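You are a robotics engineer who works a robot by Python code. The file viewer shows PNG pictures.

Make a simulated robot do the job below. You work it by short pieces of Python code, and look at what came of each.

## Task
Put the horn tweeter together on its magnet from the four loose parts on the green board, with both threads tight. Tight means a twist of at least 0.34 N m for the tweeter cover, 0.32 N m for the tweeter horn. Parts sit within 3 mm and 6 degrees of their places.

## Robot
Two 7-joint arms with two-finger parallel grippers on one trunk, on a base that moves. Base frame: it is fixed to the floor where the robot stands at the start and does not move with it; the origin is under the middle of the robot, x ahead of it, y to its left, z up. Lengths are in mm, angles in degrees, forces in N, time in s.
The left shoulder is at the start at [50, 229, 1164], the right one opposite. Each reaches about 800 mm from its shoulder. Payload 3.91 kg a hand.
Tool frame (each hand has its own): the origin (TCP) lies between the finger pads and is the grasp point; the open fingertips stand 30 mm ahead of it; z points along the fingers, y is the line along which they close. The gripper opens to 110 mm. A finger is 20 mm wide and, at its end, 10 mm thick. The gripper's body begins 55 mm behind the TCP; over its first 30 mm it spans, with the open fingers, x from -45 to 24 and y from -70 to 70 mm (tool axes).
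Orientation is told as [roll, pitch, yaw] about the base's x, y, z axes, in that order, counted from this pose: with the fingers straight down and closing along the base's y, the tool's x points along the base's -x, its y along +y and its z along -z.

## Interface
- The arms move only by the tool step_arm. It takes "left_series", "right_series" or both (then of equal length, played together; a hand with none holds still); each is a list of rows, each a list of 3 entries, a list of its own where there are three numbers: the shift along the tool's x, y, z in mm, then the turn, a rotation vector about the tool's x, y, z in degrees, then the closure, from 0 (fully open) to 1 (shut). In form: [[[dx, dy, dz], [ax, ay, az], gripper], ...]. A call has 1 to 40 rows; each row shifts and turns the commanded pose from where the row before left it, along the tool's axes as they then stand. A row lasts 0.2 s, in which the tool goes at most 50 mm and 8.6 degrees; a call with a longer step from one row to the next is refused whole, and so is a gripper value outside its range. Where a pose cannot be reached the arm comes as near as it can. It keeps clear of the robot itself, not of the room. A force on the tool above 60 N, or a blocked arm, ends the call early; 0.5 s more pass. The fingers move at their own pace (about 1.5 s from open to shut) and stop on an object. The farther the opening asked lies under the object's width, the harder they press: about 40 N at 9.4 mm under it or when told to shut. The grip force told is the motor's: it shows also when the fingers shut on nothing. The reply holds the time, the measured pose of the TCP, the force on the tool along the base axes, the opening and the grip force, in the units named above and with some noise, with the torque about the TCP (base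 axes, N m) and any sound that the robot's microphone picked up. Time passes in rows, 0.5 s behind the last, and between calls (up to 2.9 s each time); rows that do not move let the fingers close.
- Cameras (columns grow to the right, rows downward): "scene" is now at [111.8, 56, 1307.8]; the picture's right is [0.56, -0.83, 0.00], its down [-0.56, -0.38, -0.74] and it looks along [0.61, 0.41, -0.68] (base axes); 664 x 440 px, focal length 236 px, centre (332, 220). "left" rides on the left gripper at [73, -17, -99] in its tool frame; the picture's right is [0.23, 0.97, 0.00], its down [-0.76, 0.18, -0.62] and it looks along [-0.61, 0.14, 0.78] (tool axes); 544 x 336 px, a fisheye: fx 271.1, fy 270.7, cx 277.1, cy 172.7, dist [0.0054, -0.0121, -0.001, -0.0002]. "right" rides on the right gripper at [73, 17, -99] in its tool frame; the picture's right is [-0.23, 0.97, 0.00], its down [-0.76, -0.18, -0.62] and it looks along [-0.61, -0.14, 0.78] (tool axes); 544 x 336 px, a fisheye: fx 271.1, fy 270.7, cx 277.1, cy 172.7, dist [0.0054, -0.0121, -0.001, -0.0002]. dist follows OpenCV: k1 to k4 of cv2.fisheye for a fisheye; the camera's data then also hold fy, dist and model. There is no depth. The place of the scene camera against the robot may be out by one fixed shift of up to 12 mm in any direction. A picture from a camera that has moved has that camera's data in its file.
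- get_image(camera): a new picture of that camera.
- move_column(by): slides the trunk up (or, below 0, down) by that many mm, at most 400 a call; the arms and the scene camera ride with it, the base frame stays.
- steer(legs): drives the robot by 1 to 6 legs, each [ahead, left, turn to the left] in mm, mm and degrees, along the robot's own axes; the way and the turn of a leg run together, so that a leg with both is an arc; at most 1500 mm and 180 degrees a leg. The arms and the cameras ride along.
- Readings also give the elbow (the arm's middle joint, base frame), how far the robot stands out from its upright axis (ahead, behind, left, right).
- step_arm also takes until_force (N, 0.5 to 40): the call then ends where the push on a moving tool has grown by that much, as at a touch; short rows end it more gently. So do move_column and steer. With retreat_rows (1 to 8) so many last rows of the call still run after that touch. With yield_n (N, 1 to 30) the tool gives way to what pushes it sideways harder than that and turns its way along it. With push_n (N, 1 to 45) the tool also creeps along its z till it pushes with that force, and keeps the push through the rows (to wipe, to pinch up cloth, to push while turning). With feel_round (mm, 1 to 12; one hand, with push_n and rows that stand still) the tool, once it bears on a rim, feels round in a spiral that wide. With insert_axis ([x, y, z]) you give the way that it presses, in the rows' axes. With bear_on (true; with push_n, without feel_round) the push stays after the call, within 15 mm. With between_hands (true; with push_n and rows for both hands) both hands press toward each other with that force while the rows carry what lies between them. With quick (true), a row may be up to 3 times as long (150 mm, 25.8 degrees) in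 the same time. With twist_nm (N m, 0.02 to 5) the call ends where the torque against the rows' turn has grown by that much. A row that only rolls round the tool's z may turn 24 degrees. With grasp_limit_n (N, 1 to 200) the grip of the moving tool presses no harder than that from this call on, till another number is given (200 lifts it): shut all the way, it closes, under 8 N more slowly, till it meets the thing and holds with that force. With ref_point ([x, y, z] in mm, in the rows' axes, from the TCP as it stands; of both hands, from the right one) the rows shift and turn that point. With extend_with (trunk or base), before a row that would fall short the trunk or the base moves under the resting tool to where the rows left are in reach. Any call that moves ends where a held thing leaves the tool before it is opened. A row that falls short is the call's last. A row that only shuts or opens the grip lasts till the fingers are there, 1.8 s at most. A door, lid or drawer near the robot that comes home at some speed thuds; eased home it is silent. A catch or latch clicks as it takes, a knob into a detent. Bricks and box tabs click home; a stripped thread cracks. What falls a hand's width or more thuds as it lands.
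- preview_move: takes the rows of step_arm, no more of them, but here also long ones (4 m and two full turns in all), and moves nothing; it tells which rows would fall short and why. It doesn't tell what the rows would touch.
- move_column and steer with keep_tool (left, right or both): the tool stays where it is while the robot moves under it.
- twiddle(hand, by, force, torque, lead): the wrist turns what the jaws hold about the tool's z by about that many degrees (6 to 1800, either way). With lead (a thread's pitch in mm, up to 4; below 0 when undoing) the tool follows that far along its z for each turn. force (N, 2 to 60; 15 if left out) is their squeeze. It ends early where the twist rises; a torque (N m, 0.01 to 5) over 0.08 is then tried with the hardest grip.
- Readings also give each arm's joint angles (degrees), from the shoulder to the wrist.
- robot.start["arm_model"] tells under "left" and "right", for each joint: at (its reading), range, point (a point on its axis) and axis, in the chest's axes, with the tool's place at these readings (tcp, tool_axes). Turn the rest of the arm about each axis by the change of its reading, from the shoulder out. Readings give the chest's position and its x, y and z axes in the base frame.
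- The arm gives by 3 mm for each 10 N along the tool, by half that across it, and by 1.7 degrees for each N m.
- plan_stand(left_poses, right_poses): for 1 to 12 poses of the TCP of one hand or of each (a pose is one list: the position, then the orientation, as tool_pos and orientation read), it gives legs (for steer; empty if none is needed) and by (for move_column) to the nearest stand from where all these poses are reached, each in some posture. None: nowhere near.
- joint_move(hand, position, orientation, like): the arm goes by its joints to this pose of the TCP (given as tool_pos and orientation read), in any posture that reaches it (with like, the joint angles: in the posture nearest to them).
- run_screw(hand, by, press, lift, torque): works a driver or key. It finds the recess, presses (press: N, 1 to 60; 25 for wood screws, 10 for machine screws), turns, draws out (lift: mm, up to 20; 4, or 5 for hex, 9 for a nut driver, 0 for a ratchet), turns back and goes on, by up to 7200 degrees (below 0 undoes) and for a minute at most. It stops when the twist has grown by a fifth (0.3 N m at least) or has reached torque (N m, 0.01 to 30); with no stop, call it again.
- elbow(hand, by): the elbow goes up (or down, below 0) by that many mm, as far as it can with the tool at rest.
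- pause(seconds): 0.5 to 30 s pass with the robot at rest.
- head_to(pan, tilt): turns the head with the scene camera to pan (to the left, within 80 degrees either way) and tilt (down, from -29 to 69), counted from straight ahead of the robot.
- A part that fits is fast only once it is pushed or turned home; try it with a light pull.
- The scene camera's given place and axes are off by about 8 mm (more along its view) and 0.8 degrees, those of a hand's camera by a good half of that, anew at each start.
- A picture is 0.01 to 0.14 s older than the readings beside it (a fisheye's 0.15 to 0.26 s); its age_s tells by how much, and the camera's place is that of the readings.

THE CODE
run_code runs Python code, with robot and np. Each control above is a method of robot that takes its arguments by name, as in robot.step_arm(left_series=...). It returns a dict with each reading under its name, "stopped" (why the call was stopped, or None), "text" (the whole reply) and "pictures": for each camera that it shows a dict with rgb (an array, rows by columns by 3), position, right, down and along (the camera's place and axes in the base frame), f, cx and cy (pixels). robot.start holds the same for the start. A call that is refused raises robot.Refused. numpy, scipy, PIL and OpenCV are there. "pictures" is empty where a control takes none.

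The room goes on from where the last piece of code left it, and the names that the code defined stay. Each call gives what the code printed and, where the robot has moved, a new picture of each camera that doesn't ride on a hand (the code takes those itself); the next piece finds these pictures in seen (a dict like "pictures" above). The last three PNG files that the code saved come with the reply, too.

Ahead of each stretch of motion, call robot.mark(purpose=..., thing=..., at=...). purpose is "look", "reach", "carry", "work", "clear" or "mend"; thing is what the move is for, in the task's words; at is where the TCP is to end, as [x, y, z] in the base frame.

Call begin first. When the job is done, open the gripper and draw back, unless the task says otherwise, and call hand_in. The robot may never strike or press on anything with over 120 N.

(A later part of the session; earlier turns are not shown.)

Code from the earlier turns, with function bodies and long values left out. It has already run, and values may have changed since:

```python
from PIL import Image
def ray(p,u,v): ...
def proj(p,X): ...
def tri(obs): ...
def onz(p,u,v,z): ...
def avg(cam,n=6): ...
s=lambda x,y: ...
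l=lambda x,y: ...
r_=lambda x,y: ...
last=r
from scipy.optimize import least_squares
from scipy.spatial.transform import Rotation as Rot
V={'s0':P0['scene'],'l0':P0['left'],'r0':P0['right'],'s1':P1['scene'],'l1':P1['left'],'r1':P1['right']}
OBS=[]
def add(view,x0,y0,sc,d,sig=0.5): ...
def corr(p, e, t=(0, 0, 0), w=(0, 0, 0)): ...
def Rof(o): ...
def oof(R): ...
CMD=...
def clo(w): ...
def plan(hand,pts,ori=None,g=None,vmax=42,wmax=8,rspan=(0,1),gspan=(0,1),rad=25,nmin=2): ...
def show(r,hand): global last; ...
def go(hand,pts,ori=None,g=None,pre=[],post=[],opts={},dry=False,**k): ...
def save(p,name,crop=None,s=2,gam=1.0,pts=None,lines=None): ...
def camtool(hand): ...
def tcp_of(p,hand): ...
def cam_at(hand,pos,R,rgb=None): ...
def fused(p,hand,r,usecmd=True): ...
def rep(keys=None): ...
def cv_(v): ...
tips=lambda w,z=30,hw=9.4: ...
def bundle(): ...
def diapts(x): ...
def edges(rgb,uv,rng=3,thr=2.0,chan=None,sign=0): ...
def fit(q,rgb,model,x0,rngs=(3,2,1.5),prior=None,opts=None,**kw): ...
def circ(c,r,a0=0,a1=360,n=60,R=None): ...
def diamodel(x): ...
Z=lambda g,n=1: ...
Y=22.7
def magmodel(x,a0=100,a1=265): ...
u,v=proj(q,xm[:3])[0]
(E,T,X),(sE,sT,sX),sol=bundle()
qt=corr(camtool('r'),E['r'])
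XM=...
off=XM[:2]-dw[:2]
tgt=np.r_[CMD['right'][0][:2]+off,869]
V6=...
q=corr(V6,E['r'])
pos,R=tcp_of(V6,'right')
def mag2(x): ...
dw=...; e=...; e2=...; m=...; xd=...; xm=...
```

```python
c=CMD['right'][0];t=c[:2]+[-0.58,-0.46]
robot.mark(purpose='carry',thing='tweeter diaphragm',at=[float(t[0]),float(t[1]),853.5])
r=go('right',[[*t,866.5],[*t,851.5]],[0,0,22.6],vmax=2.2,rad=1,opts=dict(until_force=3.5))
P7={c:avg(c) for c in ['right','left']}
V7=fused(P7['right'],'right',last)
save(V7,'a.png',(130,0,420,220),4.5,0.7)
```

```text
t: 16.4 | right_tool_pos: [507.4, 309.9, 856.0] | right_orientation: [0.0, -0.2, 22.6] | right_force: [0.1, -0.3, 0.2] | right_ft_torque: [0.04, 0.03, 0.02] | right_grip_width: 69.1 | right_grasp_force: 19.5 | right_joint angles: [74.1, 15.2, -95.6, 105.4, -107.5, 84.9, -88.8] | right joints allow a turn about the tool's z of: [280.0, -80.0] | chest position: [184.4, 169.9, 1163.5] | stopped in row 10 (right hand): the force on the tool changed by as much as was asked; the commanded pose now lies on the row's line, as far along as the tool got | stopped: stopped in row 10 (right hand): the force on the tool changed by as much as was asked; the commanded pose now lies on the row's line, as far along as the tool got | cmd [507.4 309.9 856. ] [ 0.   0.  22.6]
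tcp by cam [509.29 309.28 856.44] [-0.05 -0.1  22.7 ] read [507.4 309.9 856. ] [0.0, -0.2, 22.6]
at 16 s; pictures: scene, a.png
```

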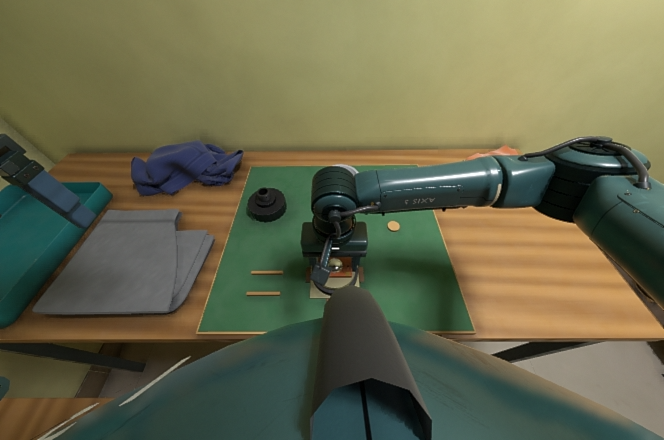

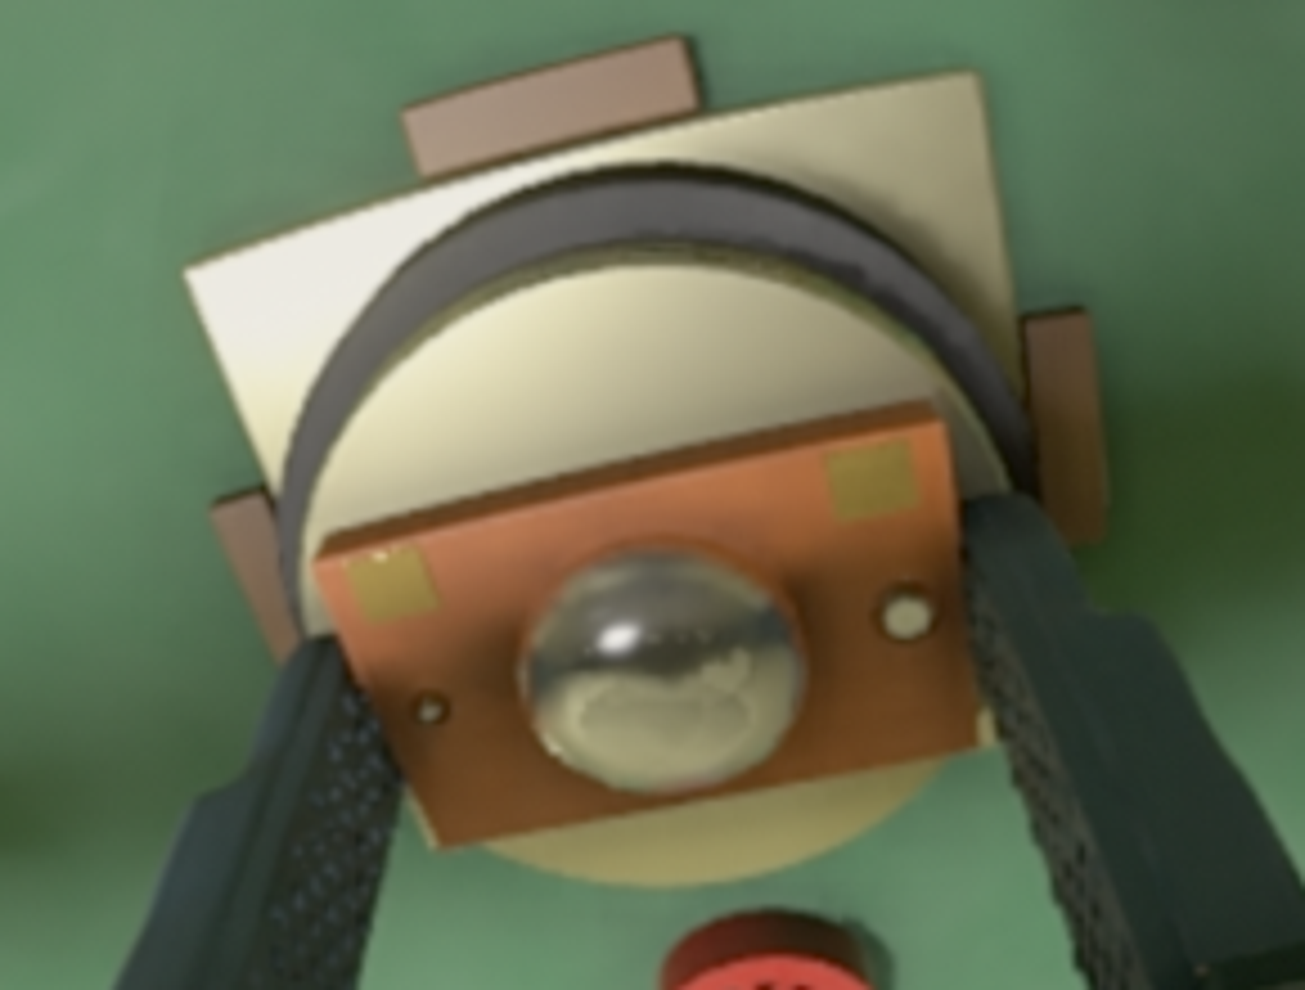

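```python
q=corr(V7,E['r']);pos,R=tcp_of(V7,'right')
def mag2(x):
    m_=magmodel(np.r_[x[:3],x[4],16.7,13.7,x[3],x[5],29.8],130,260)
    return [m_[0],circ(x[:3],x[4],Y-35,Y+35,30)]+m_[3:]
xm,e,m=fit(q,V7['rgb'],mag2,[508.3,308.5,830,22.6,43.8,52.4],rngs=(3,2,1.5),prior=lambda x:[(x[4]-43.8)*1,(x[5]-52.4)*100]);print(xm,m)
xd,e2,m=fit(qt,V7['rgb'],diamodel,[0,0,17,180,0,90,35,22,3.8,2.2],rngs=(2,1.5),prior=lambda x:[(x[6]-35)*30]);print(xd,pos+R@xd[:3])
# plug top circle in several views
def multi(views,model,x0,rngs=(3,2,1.5),prior=None,**kw):
    x=np.array(x0,float)
    for rng in rngs:
        ED=[[edges(q['rgb'],proj(q,c),rng=rng,**kw) for c in model(x,i)] for i,q in enumerate(views)]
        def res(x):
            o=[((proj(q,c)-e)*n).sum(1)[ok] for i,q in enumerate(views) for c,(e,n,ok) in zip(model(x,i),ED[i])]
            if prior: o.append(np.atleast_1d(prior(x)))
            return np.concatenate(o)
        so=least_squares(res,x,loss='cauchy',f_scale=0.3);x=so.x
    return x,float(np.median(np.abs(so.fun)))
vs=[cv_(v) for v in('r0','r1','l0','l1','r5')]
xp,m=multi(vs,lambda x,i:[circ(x[:3],x[3]) if i<4 else circ(x[:3],x[3],Y-70,Y+70)],[605.5,344.8,808.3,21.5],rngs=(2,1.5),chan=(1,0,0));print('plug',xp,m)
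q=corr(V6,E['r'],t=(-0.5,-1,0.4))
save(V6,'a.png',(255,175,345,250),12,0.6,lines=[proj(q,circ(xp[:3]-[0,0,dz],xp[3])) for dz in(0,14)]+[proj(q,[xp[:3],xp[:3]+[0,0,20]])])
q=cv_('r0');save(q,'b.png',(465,110,515,160),16,0.6,lines=[proj(q,circ(xp[:3]-[0,0,dz],xp[3])) for dz in(0,14)]+[proj(q,[xp[:3],xp[:3]+[0,0,20]])])
```

```text
[508.53 309.33 830.29  22.74  43.63  52.4 ] 0.09838212899863621
[  0.6   -0.17  16.56 181.11   0.49  89.35  35.    22.01   3.59   1.3 ] [507.58 309.31 839.58]
plug [605.7  344.85 809.35  21.47] 0.19074637418040974
at 16 s; pictures: a.png, b.png
```

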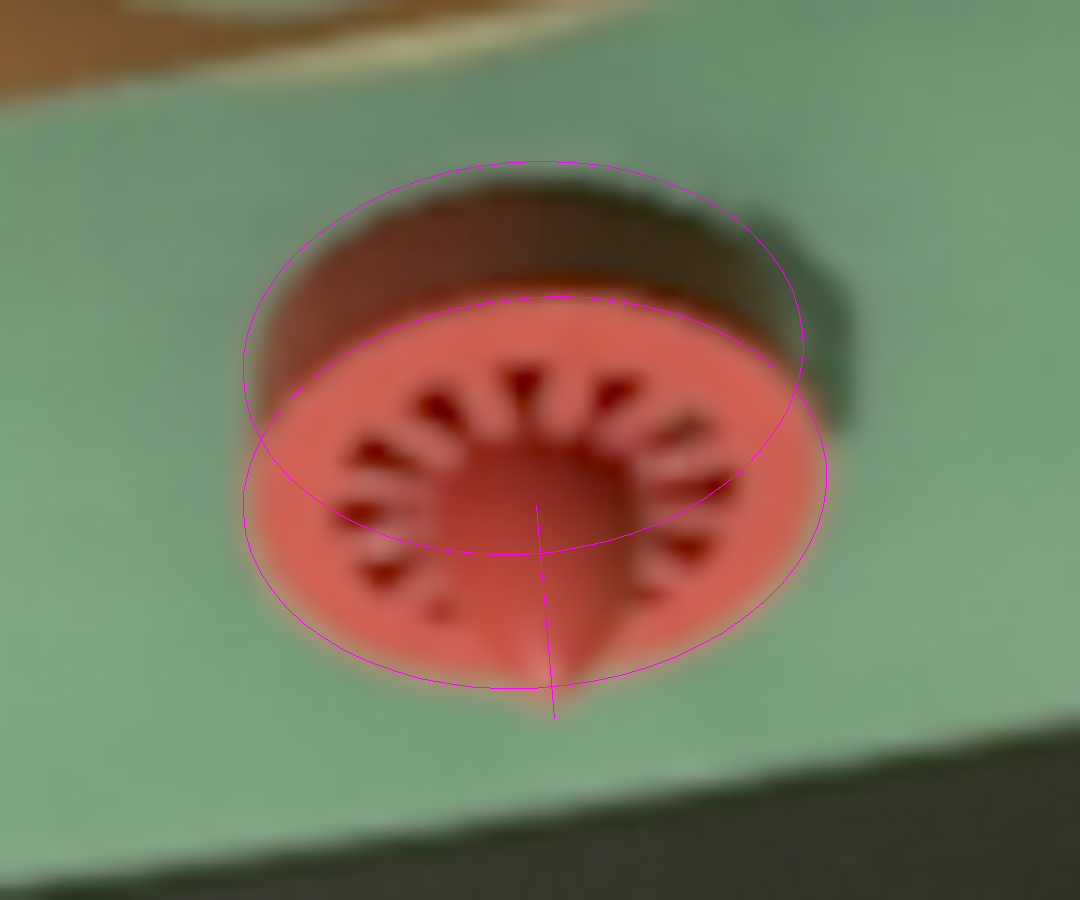

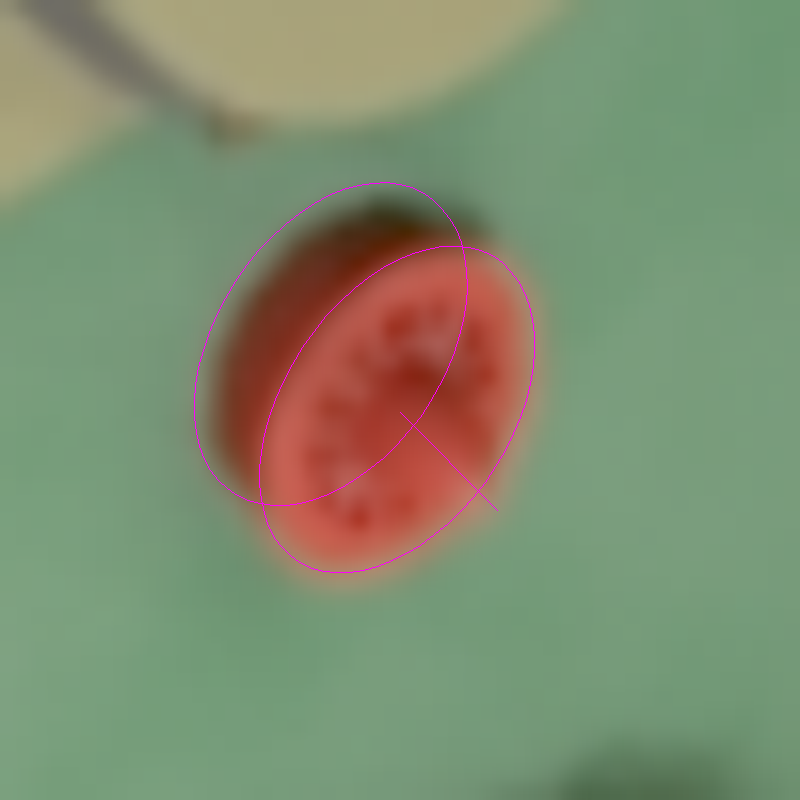

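```python
CMD['right'][0]=np.array([508.3,309.1,856.2])
robot.mark(purpose='clear',thing='tweeter diaphragm',at=[508.3,309.1,856.2])
r=robot.step_arm(right_series=Z(clo(80)));CMD['right'][2]=clo(80);show(r,'right')
V8=fused(avg('right'),'right',last)
q=corr(V8,E['r']);pos,R=tcp_of(V8,'right')
xm,e,m=fit(q,V8['rgb'],mag2,[508.3,308.5,830,22.6,43.8,52.4],rngs=(3,2,1.5),prior=lambda x:[(x[4]-43.8)*1,(x[5]-52.4)*100]);print(xm,m)
xd,e2,m=fit(qt,V8['rgb'],lambda x:diamodel(x)[2:],[0,0,17.5,180,0,90,35,22,3.8,2.2],rngs=(3,2,1.5),prior=lambda x:[(x[6]-35)*30,(x[7]-22.1)*30]);print(xd,pos+R@xd[:3])
save(V8,'a.png',(130,0,420,220),4.5,0.7,pts=e2)
```

```text
t: 17.0 | right_tool_pos: [508.0, 307.8, 855.7] | right_orientation: [0.0, -0.2, 22.6] | right_force: [0.2, -0.7, -0.9] | right_mean force: [-0.16, 0.09, 0.1] | right_ft_torque: [0.01, 0.0, 0.02] | right_grip_width: 80.1 | right_grasp_force: 0.1 | right_joint angles: [74.1, 15.3, -95.6, 105.6, -107.6, 84.9, -88.7] | right joints allow a turn about the tool's z of: [280.0, -80.0] | chest position: [184.5, 169.9, 1163.6] | stopped: None | cmd [508.3 309.1 856.2] [ 0.   0.  22.6]
tcp by cam [508.86 308.42 857.  ] [-0.01 -0.15 22.66] read [508.  307.8 855.7] [0.0, -0.2, 22.6]
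[509.35 309.49 830.36  22.74  43.65  52.4 ] 0.104278834631129
[ -0.44   0.83  17.29 181.37   0.36  89.64  35.    22.1    3.8    2.2 ] [508.53 309.4  839.01]
at 17 s; pictures: scene, a.png
```

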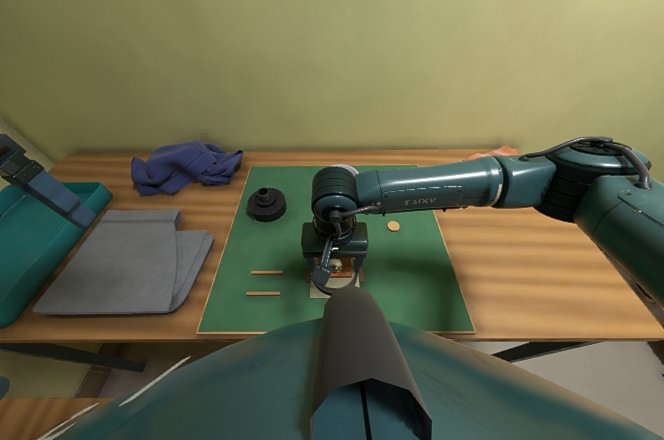

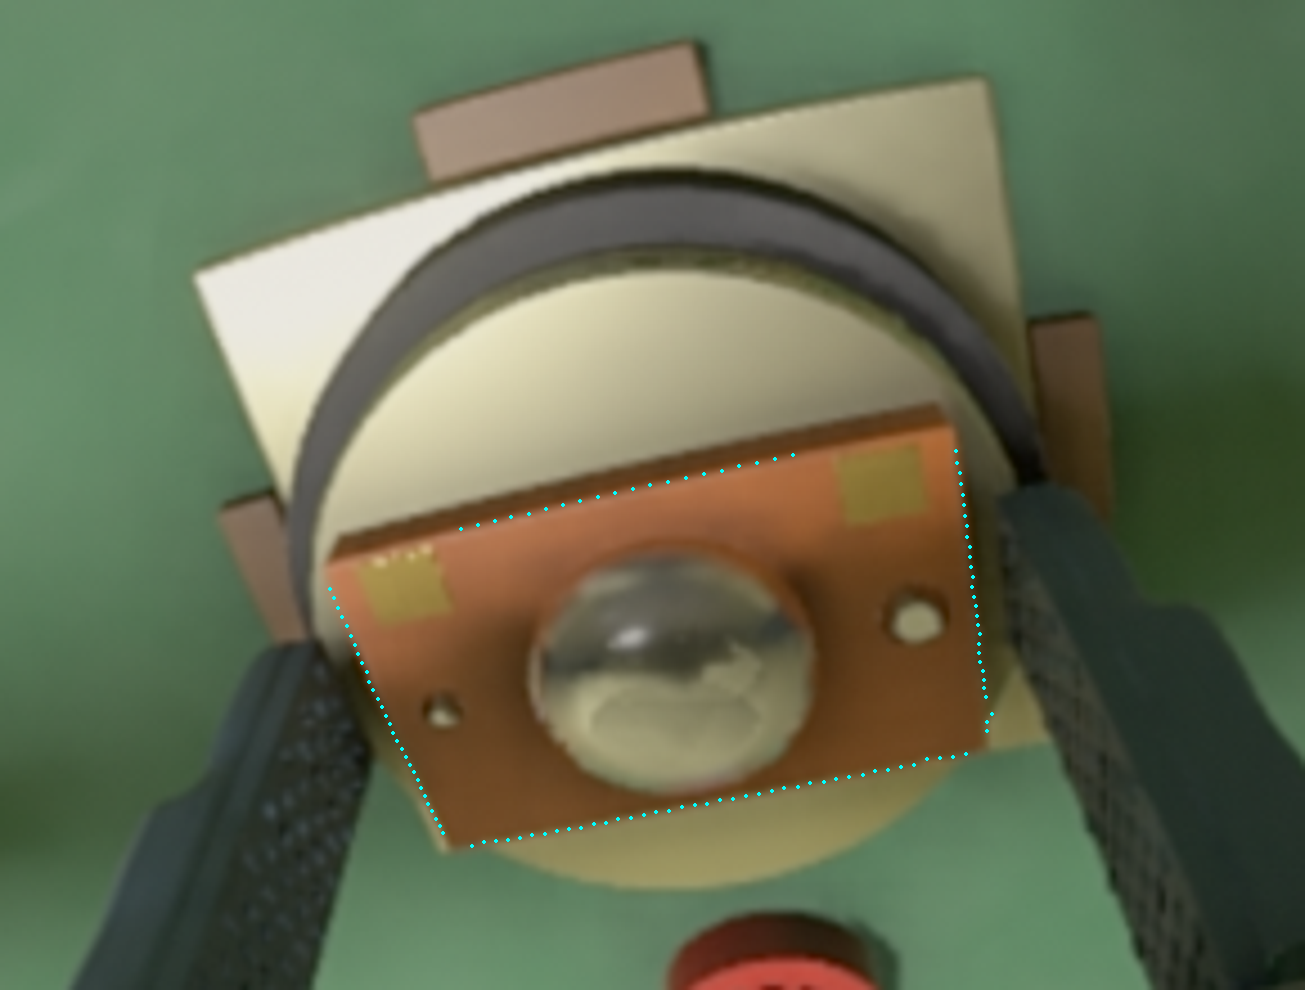

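```python
robot.mark(purpose='reach',thing='tweeter phase plug',at=[605.9,345.2,825.8])
r=go('right',[[508.3,309.1,888],[605.9,345.2,888],[605.9,345.2,825.8]],[0,0,22.6],clo(56),gspan=(0.25,0.8),rad=24,vmax=35,post=Z(clo(56),1))
V9=fused(avg('right'),'right',last)
x,e,m=fit(qt,V9['rgb'],lambda x:[circ(x[:3],x[3])],[0,0,17,21.4],rngs=(4,2,1.5),prior=lambda x:(x[3]-21.4)*100,chan=(1,0,0));print(x,m)
save(V9,'a.png',(170,60,390,220),5,0.7,pts=e)
save(avg('left'),'c.png',(15,15,100,100),11,0.7)
```

```text
t: 18.9 | right_tool_pos: [605.1, 345.9, 825.6] | right_orientation: [-0.1, 0.1, 22.6] | right_force: [0.4, 0.1, 0.7] | right_ft_torque: [0.02, 0.02, -0.01] | right_grip_width: 56.2 | right_grasp_force: 0.1 | right_joint angles: [73.4, 11.0, -94.8, 80.5, -104.9, 79.8, -108.9] | right joints allow a turn about the tool's z of: [310.0, -60.0] | chest position: [184.4, 169.9, 1163.6] | stopped: None | cmd [605.9 345.2 825.8] [ 0.   0.  22.6]
tcp by cam [604.04 344.43 825.3 ] [-0.18  0.13 22.64] read [605.1 345.9 825.6] [-0.1, 0.1, 22.6]
[-2.28  0.26 16.57 21.4 ] 0.10635222582791659
at 19 s; pictures: scene, a.png, c.png
```

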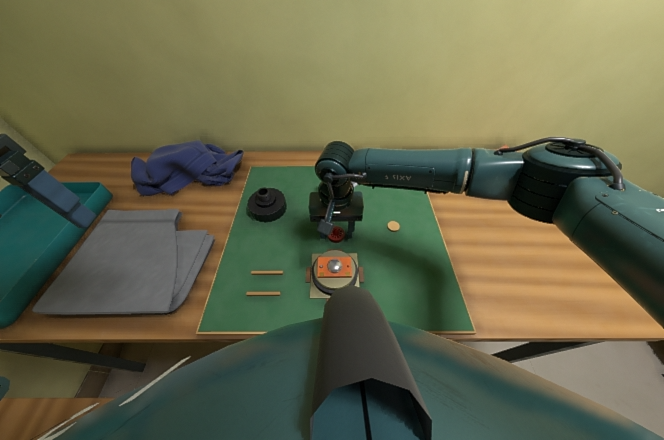

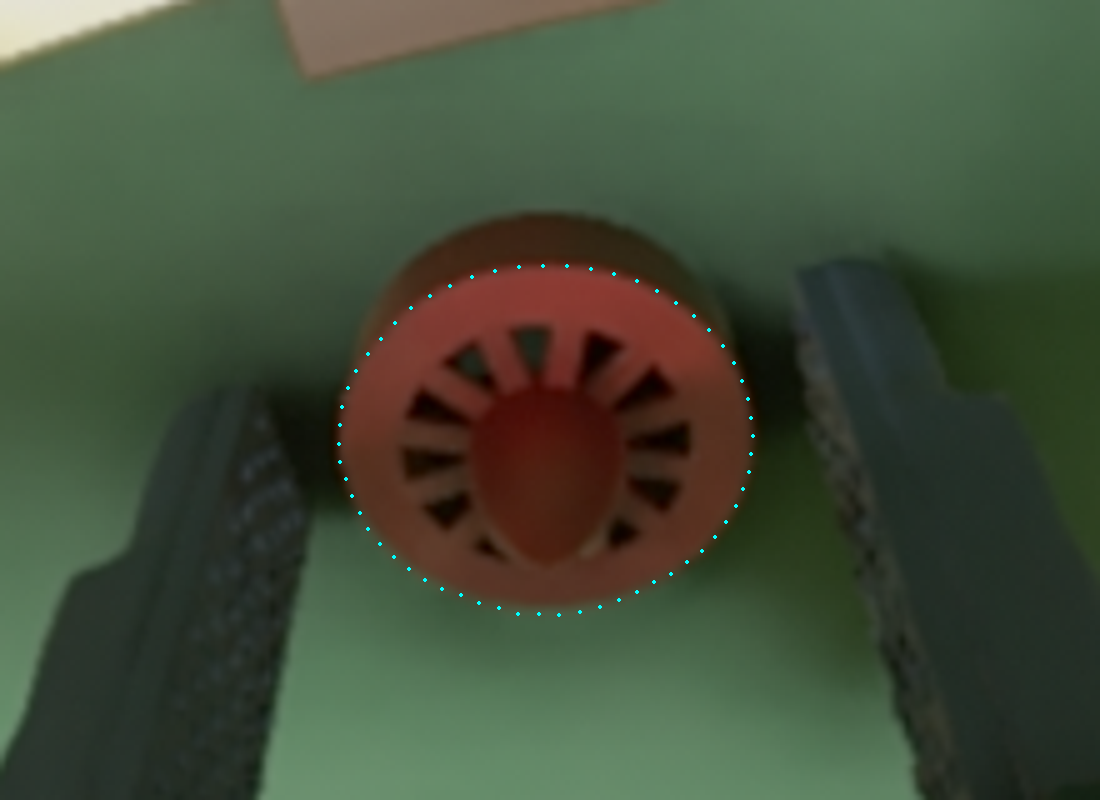

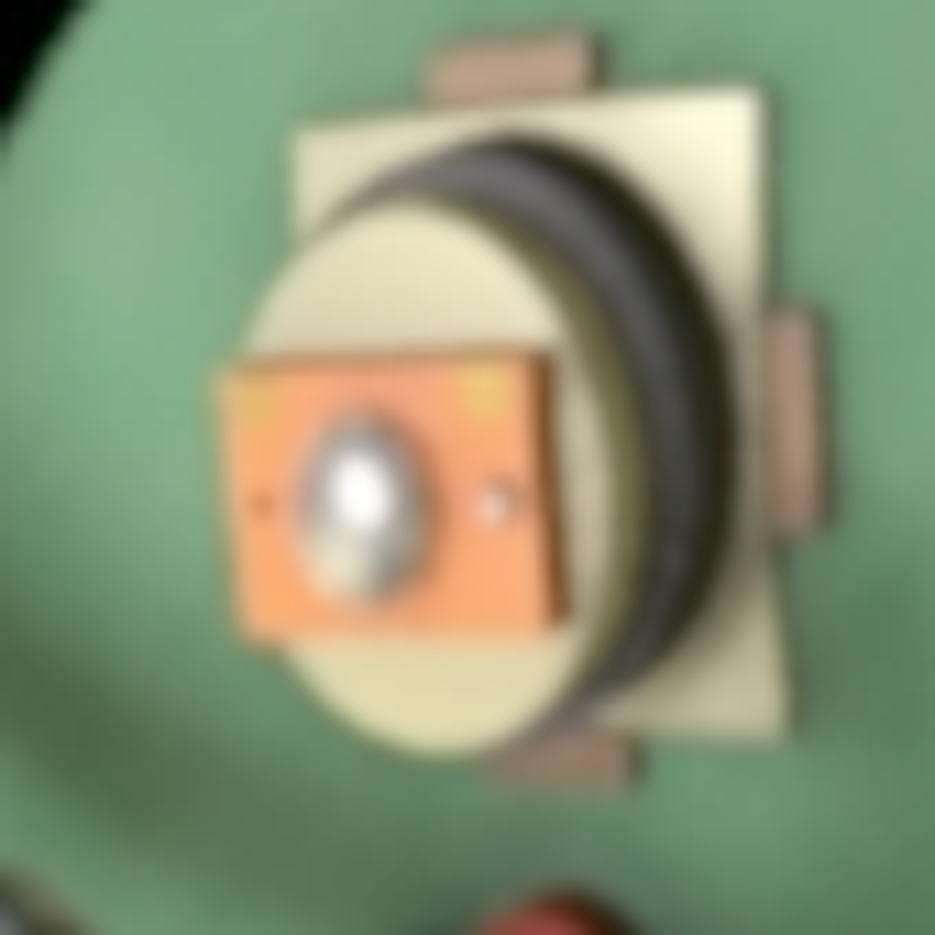

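```python
robot.mark(purpose='reach',thing='tweeter phase plug',at=[605.9,345.2,825.8])
r=robot.step_arm(right_series=Z(1),grasp_limit_n=18);CMD['right'][2]=1.0;show(r,'right')
p=avg('right')
xg,e,m=fit(qt,p['rgb'],lambda x:[circ(x[:3],x[3],-50,50),circ(x[:3],x[3],100,260),circ(x[:3],x[3],50,100,10),circ(x[:3],x[3],260,310,10)],[-2,0,16.5,21.4],rngs=(3,2,1.5),prior=lambda x:(x[3]-21.4)*100,chan=(1,0,0));print(xg,m)
if 38<r['right_grip_width']<46 and np.abs(xg[:2]).max()<4:
    t=np.array([508.0,308.3])-(CMD['right'][1]@xg[:3])[:2]
    robot.mark(purpose='carry',thing='tweeter phase plug',at=[float(t[0]),float(t[1]),866.5])
    r=go('right',[[605.9,345.2,895],[*t,897],[*t,881]],[0,0,22.6],rad=28,vmax=32,post=Z(1,2))
    V10=fused(avg('right'),'right',last)
    save(V10,'a.png',(140,0,410,200),5,0.7)
```

```text
t: 20.3 | right_tool_pos: [605.1, 345.5, 825.2] | right_orientation: [-0.1, 0.1, 22.6] | right_force: [0.4, -0.5, -0.6] | right_mean force: [-0.01, -0.13, 0.27] | right_ft_torque: [0.02, 0.02, 0.0] | right_grip_width: 41.0 | right_grasp_force: 14.5 | right_joint angles: [73.3, 11.0, -94.9, 80.6, -105.0, 79.8, -108.9] | right joints allow a turn about the tool's z of: [310.0, -60.0] | chest position: [184.5, 169.9, 1163.6] | stopped: None | cmd [605.9 345.2 825.8] [ 0.   0.  22.6]
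[-2.61 -0.47 16.44 21.4 ] 0.10789188056894046
t: 22.4 | right_tool_pos: [504.4, 306.4, 880.7] | right_orientation: [-0.1, 0.1, 22.6] | right_force: [0.5, 0.5, -0.6] | right_mean force: [0.4, -0.16, 0.11] | right_ft_torque: [-0.01, -0.02, -0.05] | right_grip_width: 41.0 | right_grasp_force: 15.0 | right_joint angles: [76.8, 15.5, -94.1, 107.7, -104.3, 86.8, -87.5] | right joints allow a turn about the tool's z of: [270.0, -80.0] | chest position: [184.4, 169.9, 1163.6] | stopped: None | cmd [505.41 307.73 881.  ] [ 0.   0.  22.6]
tcp by cam [504.98 305.97 881.34] [-0.13  0.15 22.54] read [504.4 306.4 880.7] [-0.1, 0.1, 22.6]
at 22 s; pictures: scene, a.png
```

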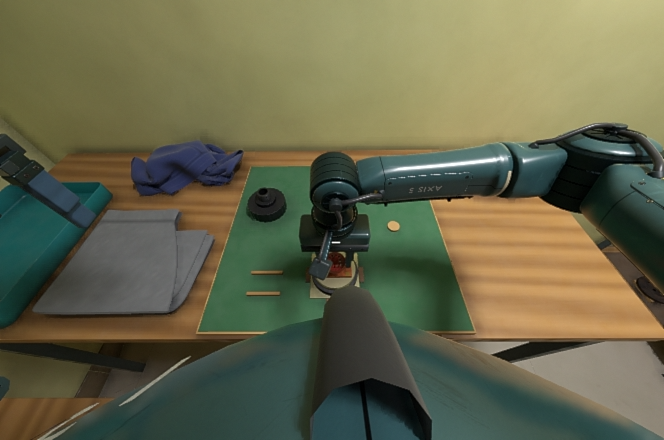

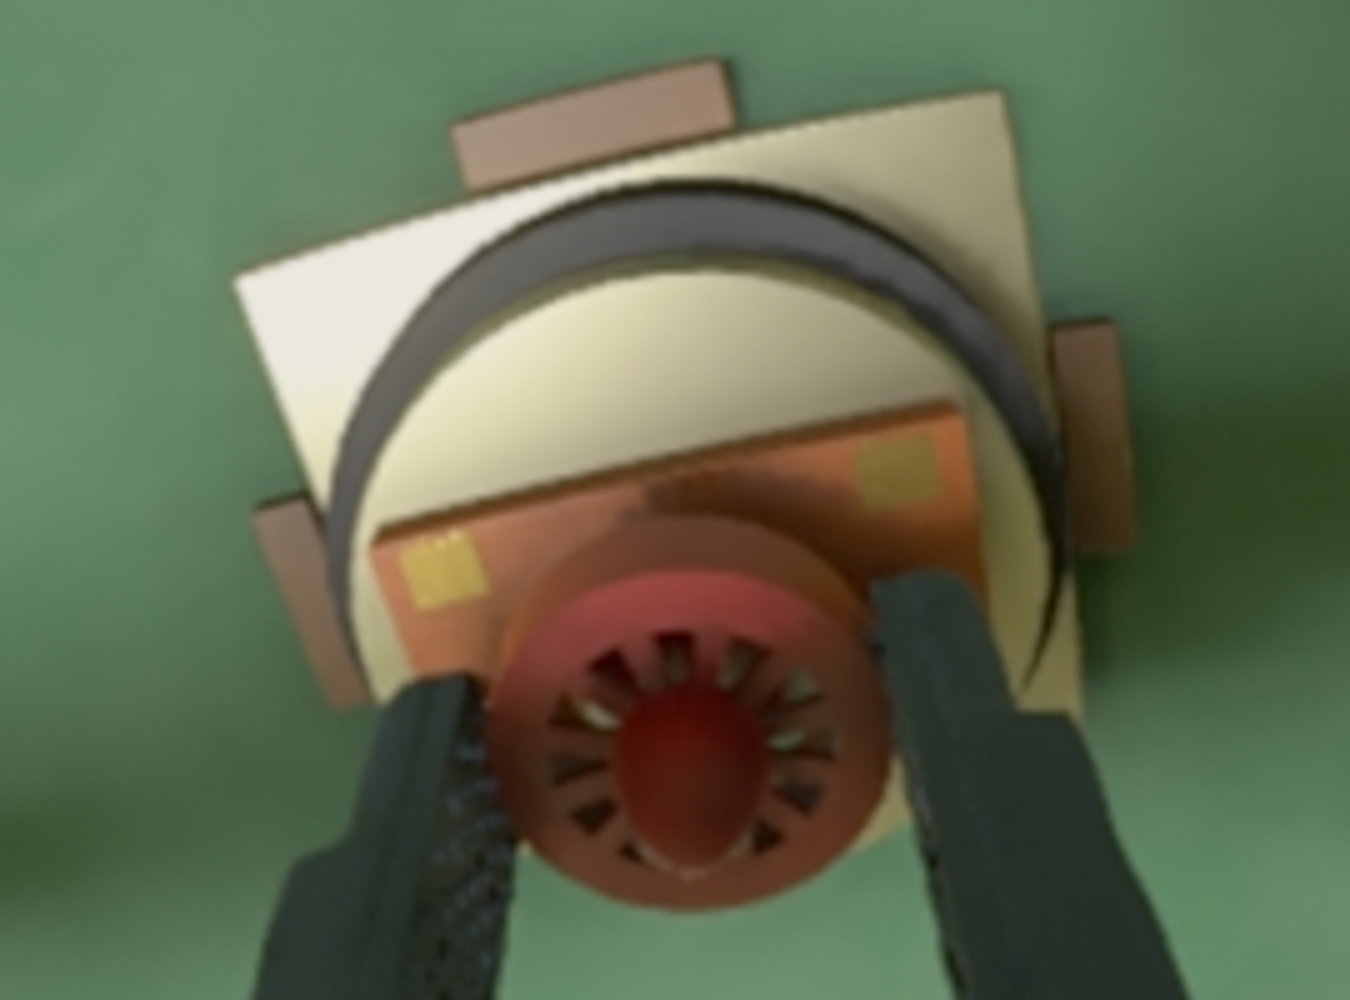

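```python
q=corr(V10,E['r']);pos,R=tcp_of(V10,'right')
def mag3(x):
    m_=magmodel(np.r_[x[:3],x[4],16.7,13.7,x[3],x[5],29.8],60,275)
    return [m_[0]]+m_[3:]
xm,e,m=fit(q,V10['rgb'],mag3,[508.3,308.5,830,22.6,43.8,52.4],rngs=(3,2,1.5),prior=lambda x:[(x[4]-43.7)*1,(x[5]-52.4)*100]);print(xm,m)
LUM=(0.299,0.587,0.114)
for ch in(LUM,(1,0,0),None):
  for rr in(21.0,21.4):
    xg,e2,m=fit(qt,V10['rgb'],lambda x:[circ(x[:3],x[3],-50,50),circ(x[:3],x[3],105,250)],[-2,0,16,21.2],rngs=(2,1.5),prior=lambda x:(x[3]-rr)*100,chan=ch,thr=1);w=pos+R@(xg[:3]+[0,0,11]);print(xg,round(m,2),w,'off',xm[:2]-w[:2])
# plug on the board, from views tied to the magnet
def tie(Vv,model):
    q=corr(Vv,E['r']);x,e,m=fit(q,Vv['rgb'],model,[508.3,308.5,830,22.6,43.8,52.4],rngs=(3,2,1.5),prior=lambda x:[(x[4]-43.7)*1,(x[5]-52.4)*100]);return corr(Vv,E['r'],t=X['magc']-x[:3])
def mag4(x):
    m_=magmodel(np.r_[x[:3],x[4],16.7,13.7,x[3],x[5],29.8],130,255);return [m_[0]]+m_[3:]
vs=[cv_('r1'),tie(V6,mag4),tie(V8,mag2),cv_('r0')]
for ch in(LUM,(1,0,0),None):
    print(multi(vs,lambda x,i:[circ(x[:3],x[3],Y+15,Y+345)],[605.7,344.8,809,21.2],rngs=(1.5,1.2),chan=ch,thr=1))
save(V10,'a.png',(220,90,340,195),9,0.7,pts=e2)
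```

```text
[508.63 308.8  830.73  22.68  43.75  52.4 ] 0.10162362594577856
[-1.88 -0.29 15.65 21.  ] 0.1 [506.74 307.08 854.36] off [1.89 1.72]
[-3.31 -0.61 17.85 21.4 ] 0.1 [508.19 307.33 852.16] off [0.44 1.47]
[-1.93 -0.28 15.74 21.  ] 0.1 [506.79 307.11 854.27] off [1.84 1.69]
[-3.37 -0.6  17.94 21.4 ] 0.1 [508.24 307.36 852.07] off [0.39 1.44]
[-1.87 -0.29 15.64 21.  ] 0.1 [506.73 307.08 854.37] off [1.9  1.72]
[-3.31 -0.6  17.83 21.4 ] 0.1 [508.18 307.33 852.17] off [0.45 1.47]
(array([605.12, 344.7 , 808.99,  20.65]), 0.17426942807452173)
(array([605.81, 344.87, 809.34,  21.48]), 0.10670401355893712)
(array([605.88, 344.9 , 808.96,  21.28]), 0.10754380955495901)
at 22 s; pictures: a.png
```

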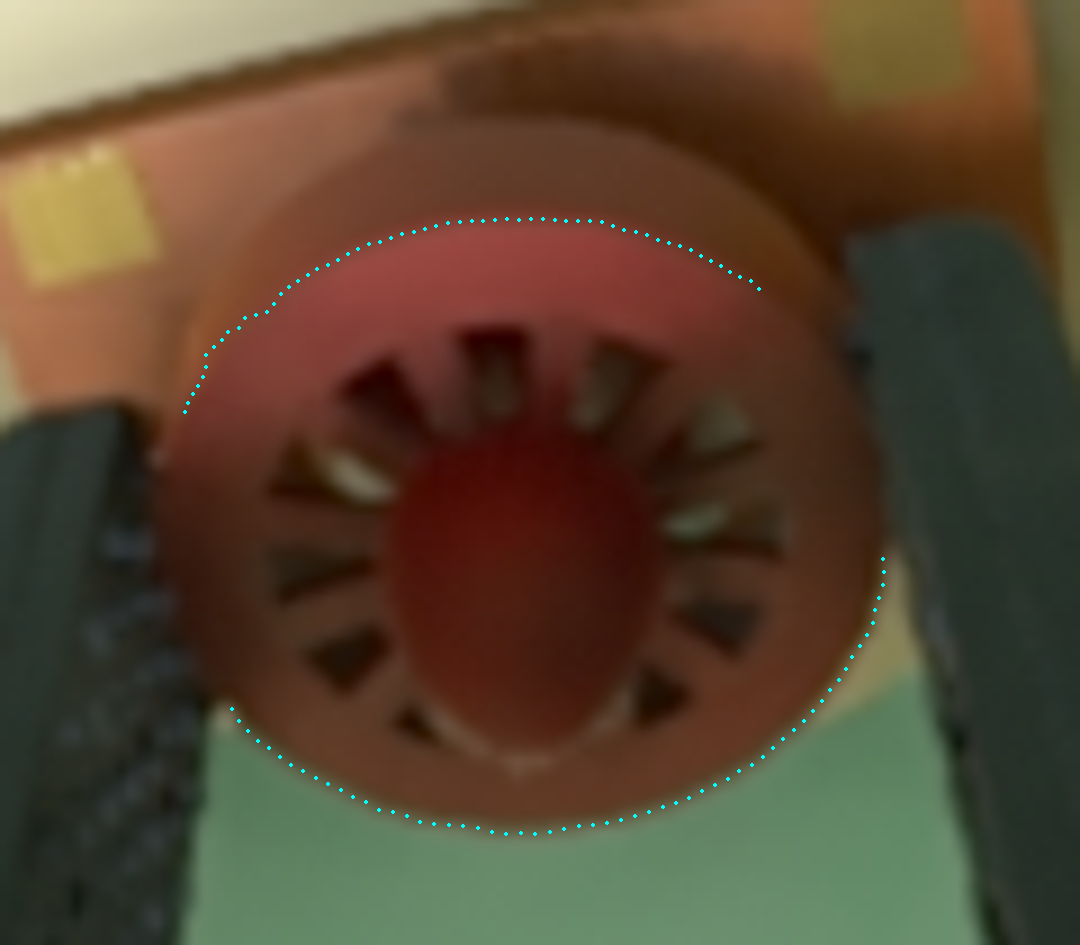

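```python
c=CMD['right'][0];t=c[:2]+[1.05,1.5]
robot.mark(purpose='carry',thing='tweeter phase plug',at=[float(t[0]),float(t[1]),866.3])
r=go('right',[[*t,878],[*t,863.5]],[0,0,22.6],vmax=2.3,rad=1,opts=dict(until_force=3.5))
V11=fused(avg('right'),'right',last)
q=corr(V11,E['r']);pos,R=tcp_of(V11,'right')
xm,e,m=fit(q,V11['rgb'],mag3,[508.3,308.5,830,22.6,43.8,52.4],rngs=(4,2,1.5),prior=lambda x:[(x[4]-43.7)*1,(x[5]-52.4)*100]);print(xm,m)
xg,e2,m=fit(qt,V11['rgb'],lambda x:[circ(x[:3],x[3],-50,50),circ(x[:3],x[3],105,250)],[-2,0,16,21.1],rngs=(3,2,1.5),prior=lambda x:(x[3]-21.1)*100,thr=1);print(xg,pos+R@xg[:3]-xm[:3])
save(V11,'a.png',(140,0,410,200),5,0.7,pts=np.r_[e,e2])
```

```text
t: 24.8 | right_tool_pos: [505.8, 307.6, 867.3] | right_orientation: [-0.1, 0.1, 22.6] | right_force: [0.5, 0.9, 0.2] | right_ft_torque: [0.03, 0.0, 0.01] | right_grip_width: 41.0 | right_grasp_force: 14.4 | right_joint angles: [75.6, 15.1, -95.3, 106.3, -105.8, 85.5, -88.1] | right joints allow a turn about the tool's z of: [270.0, -80.0] | chest position: [184.4, 169.9, 1163.5] | stopped in row 10 (right hand): the force on the tool changed by as much as was asked; the commanded pose now lies on the row's line, as far along as the tool got | stopped: stopped in row 10 (right hand): the force on the tool changed by as much as was asked; the commanded pose now lies on the row's line, as far along as the tool got | cmd [505.8 307.6 867.3] [ 0.   0.  22.6]
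tcp by cam [504.98 309.68 866.13] [-0.1   0.08 22.55] read [505.8 307.6 867.3] [-0.1, 0.1, 22.6]
[507.87 308.32 830.21  22.66  43.71  52.4 ] 0.0933713092708079
[-2.14 -0.36 16.01 21.1 ] [-0.24  0.44 20.68]
at 25 s; pictures: scene, a.png
```

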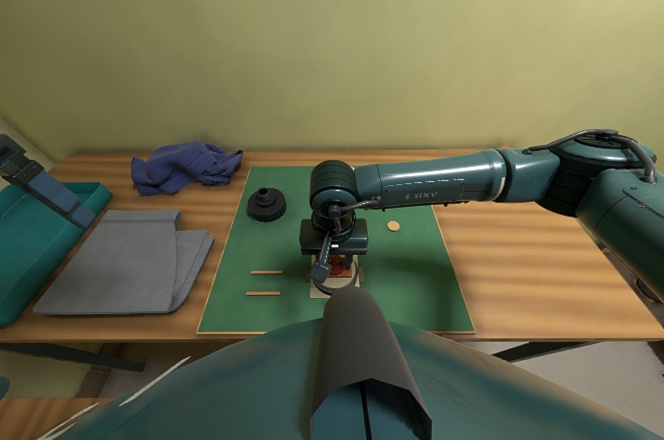

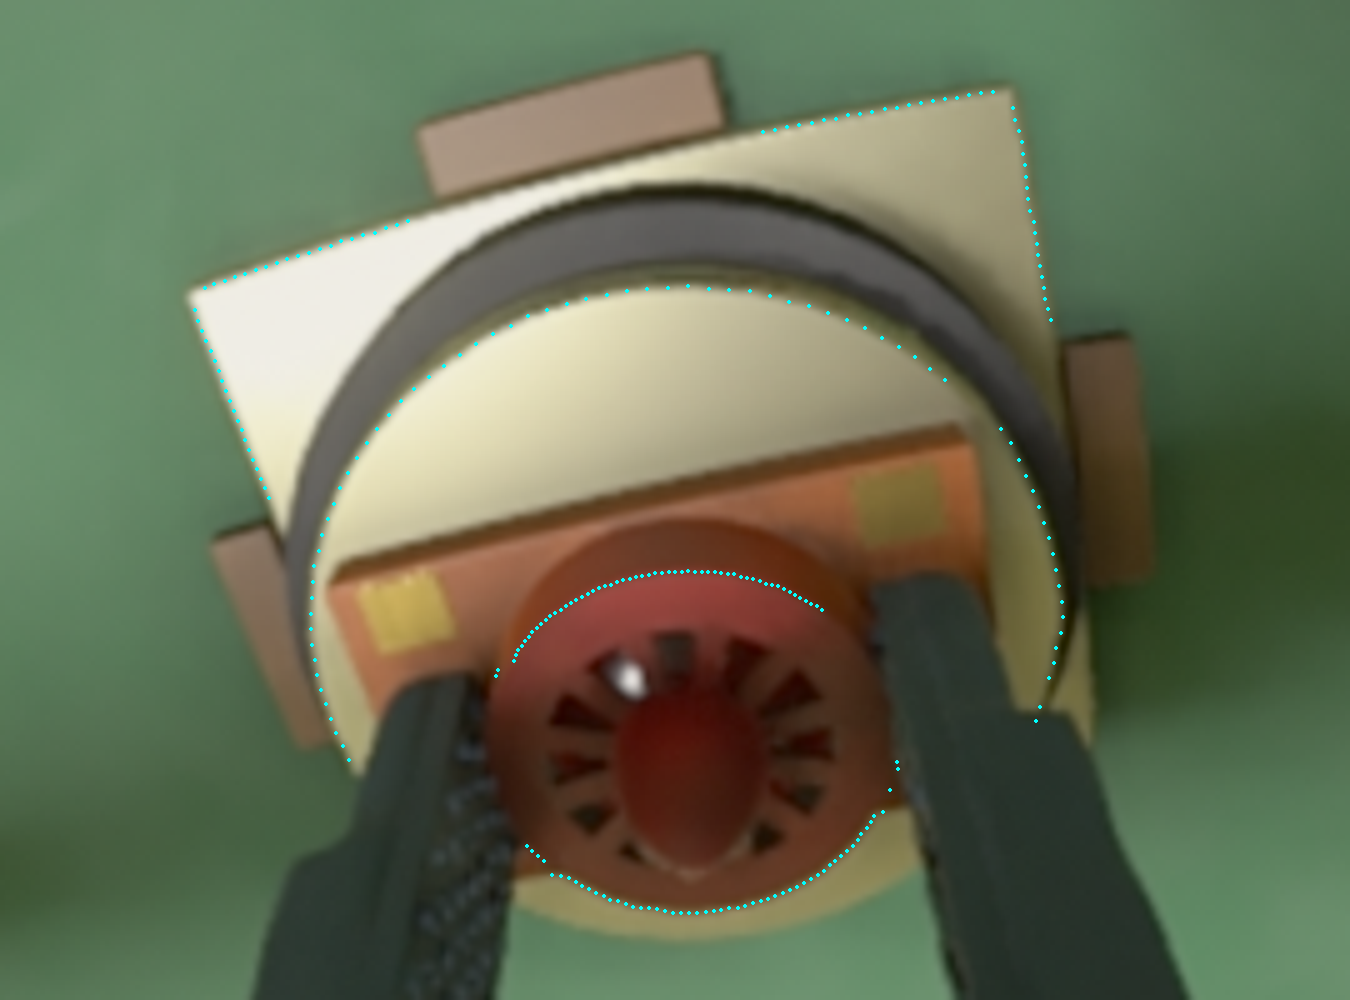

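```python
CMD['right'][0]=np.array([505.9,308.7,866.8])
vs=[cv_(v) for v in('r1','s1','s0','r0','l1')]
xh,m=multi(vs,lambda x,i:[circ(x[:3],x[3])],[721,379.7,882.6,46],rngs=(2.5,1.5));print('horn',xh,m)
def covl(q,c,prof): return [proj(q,circ([c[0],c[1],z],r)) for r,z in prof]
c=X['cov'];prof=[(49,797),(49,828),(26,828),(26,838),(17,838),(17,864)]
ims=[]
for v,cr in(('l0',(290,190,362,250)),('s1',(238,178,298,228)),('r1',(386,80,464,145))):
    q=cv_(v);save(q,'t.png',cr,600/(cr[2]-cr[0]),0.45,lines=covl(q,c,prof));ims.append(np.array(Image.open('t.png'))[:499,:599])
    save(q,'t.png',cr,600/(cr[2]-cr[0]),0.45);ims[-1]=np.vstack([ims[-1],np.array(Image.open('t.png'))[:499,:599]])
Image.fromarray(np.hstack(ims)).save('t.png')
ims=[]
for v,cr in(('r0',(464,155,544,235)),('s0',(336,160,381,205)),('l1',(25,130,105,210))):
    q=cv_(v);save(q,'u.png',cr,560/(cr[2]-cr[0]),0.6,lines=covl(q,xh,[(xh[3],xh[2]),(24,797),(24,820)]));ims.append(np.array(Image.open('u.png'))[:559,:559])
Image.fromarray(np.hstack(ims)).save('u.png')
```

```text
horn [723.79 380.6  882.08  49.5 ] 0.15314729022421847
at 25 s; pictures: t.png, u.png
```

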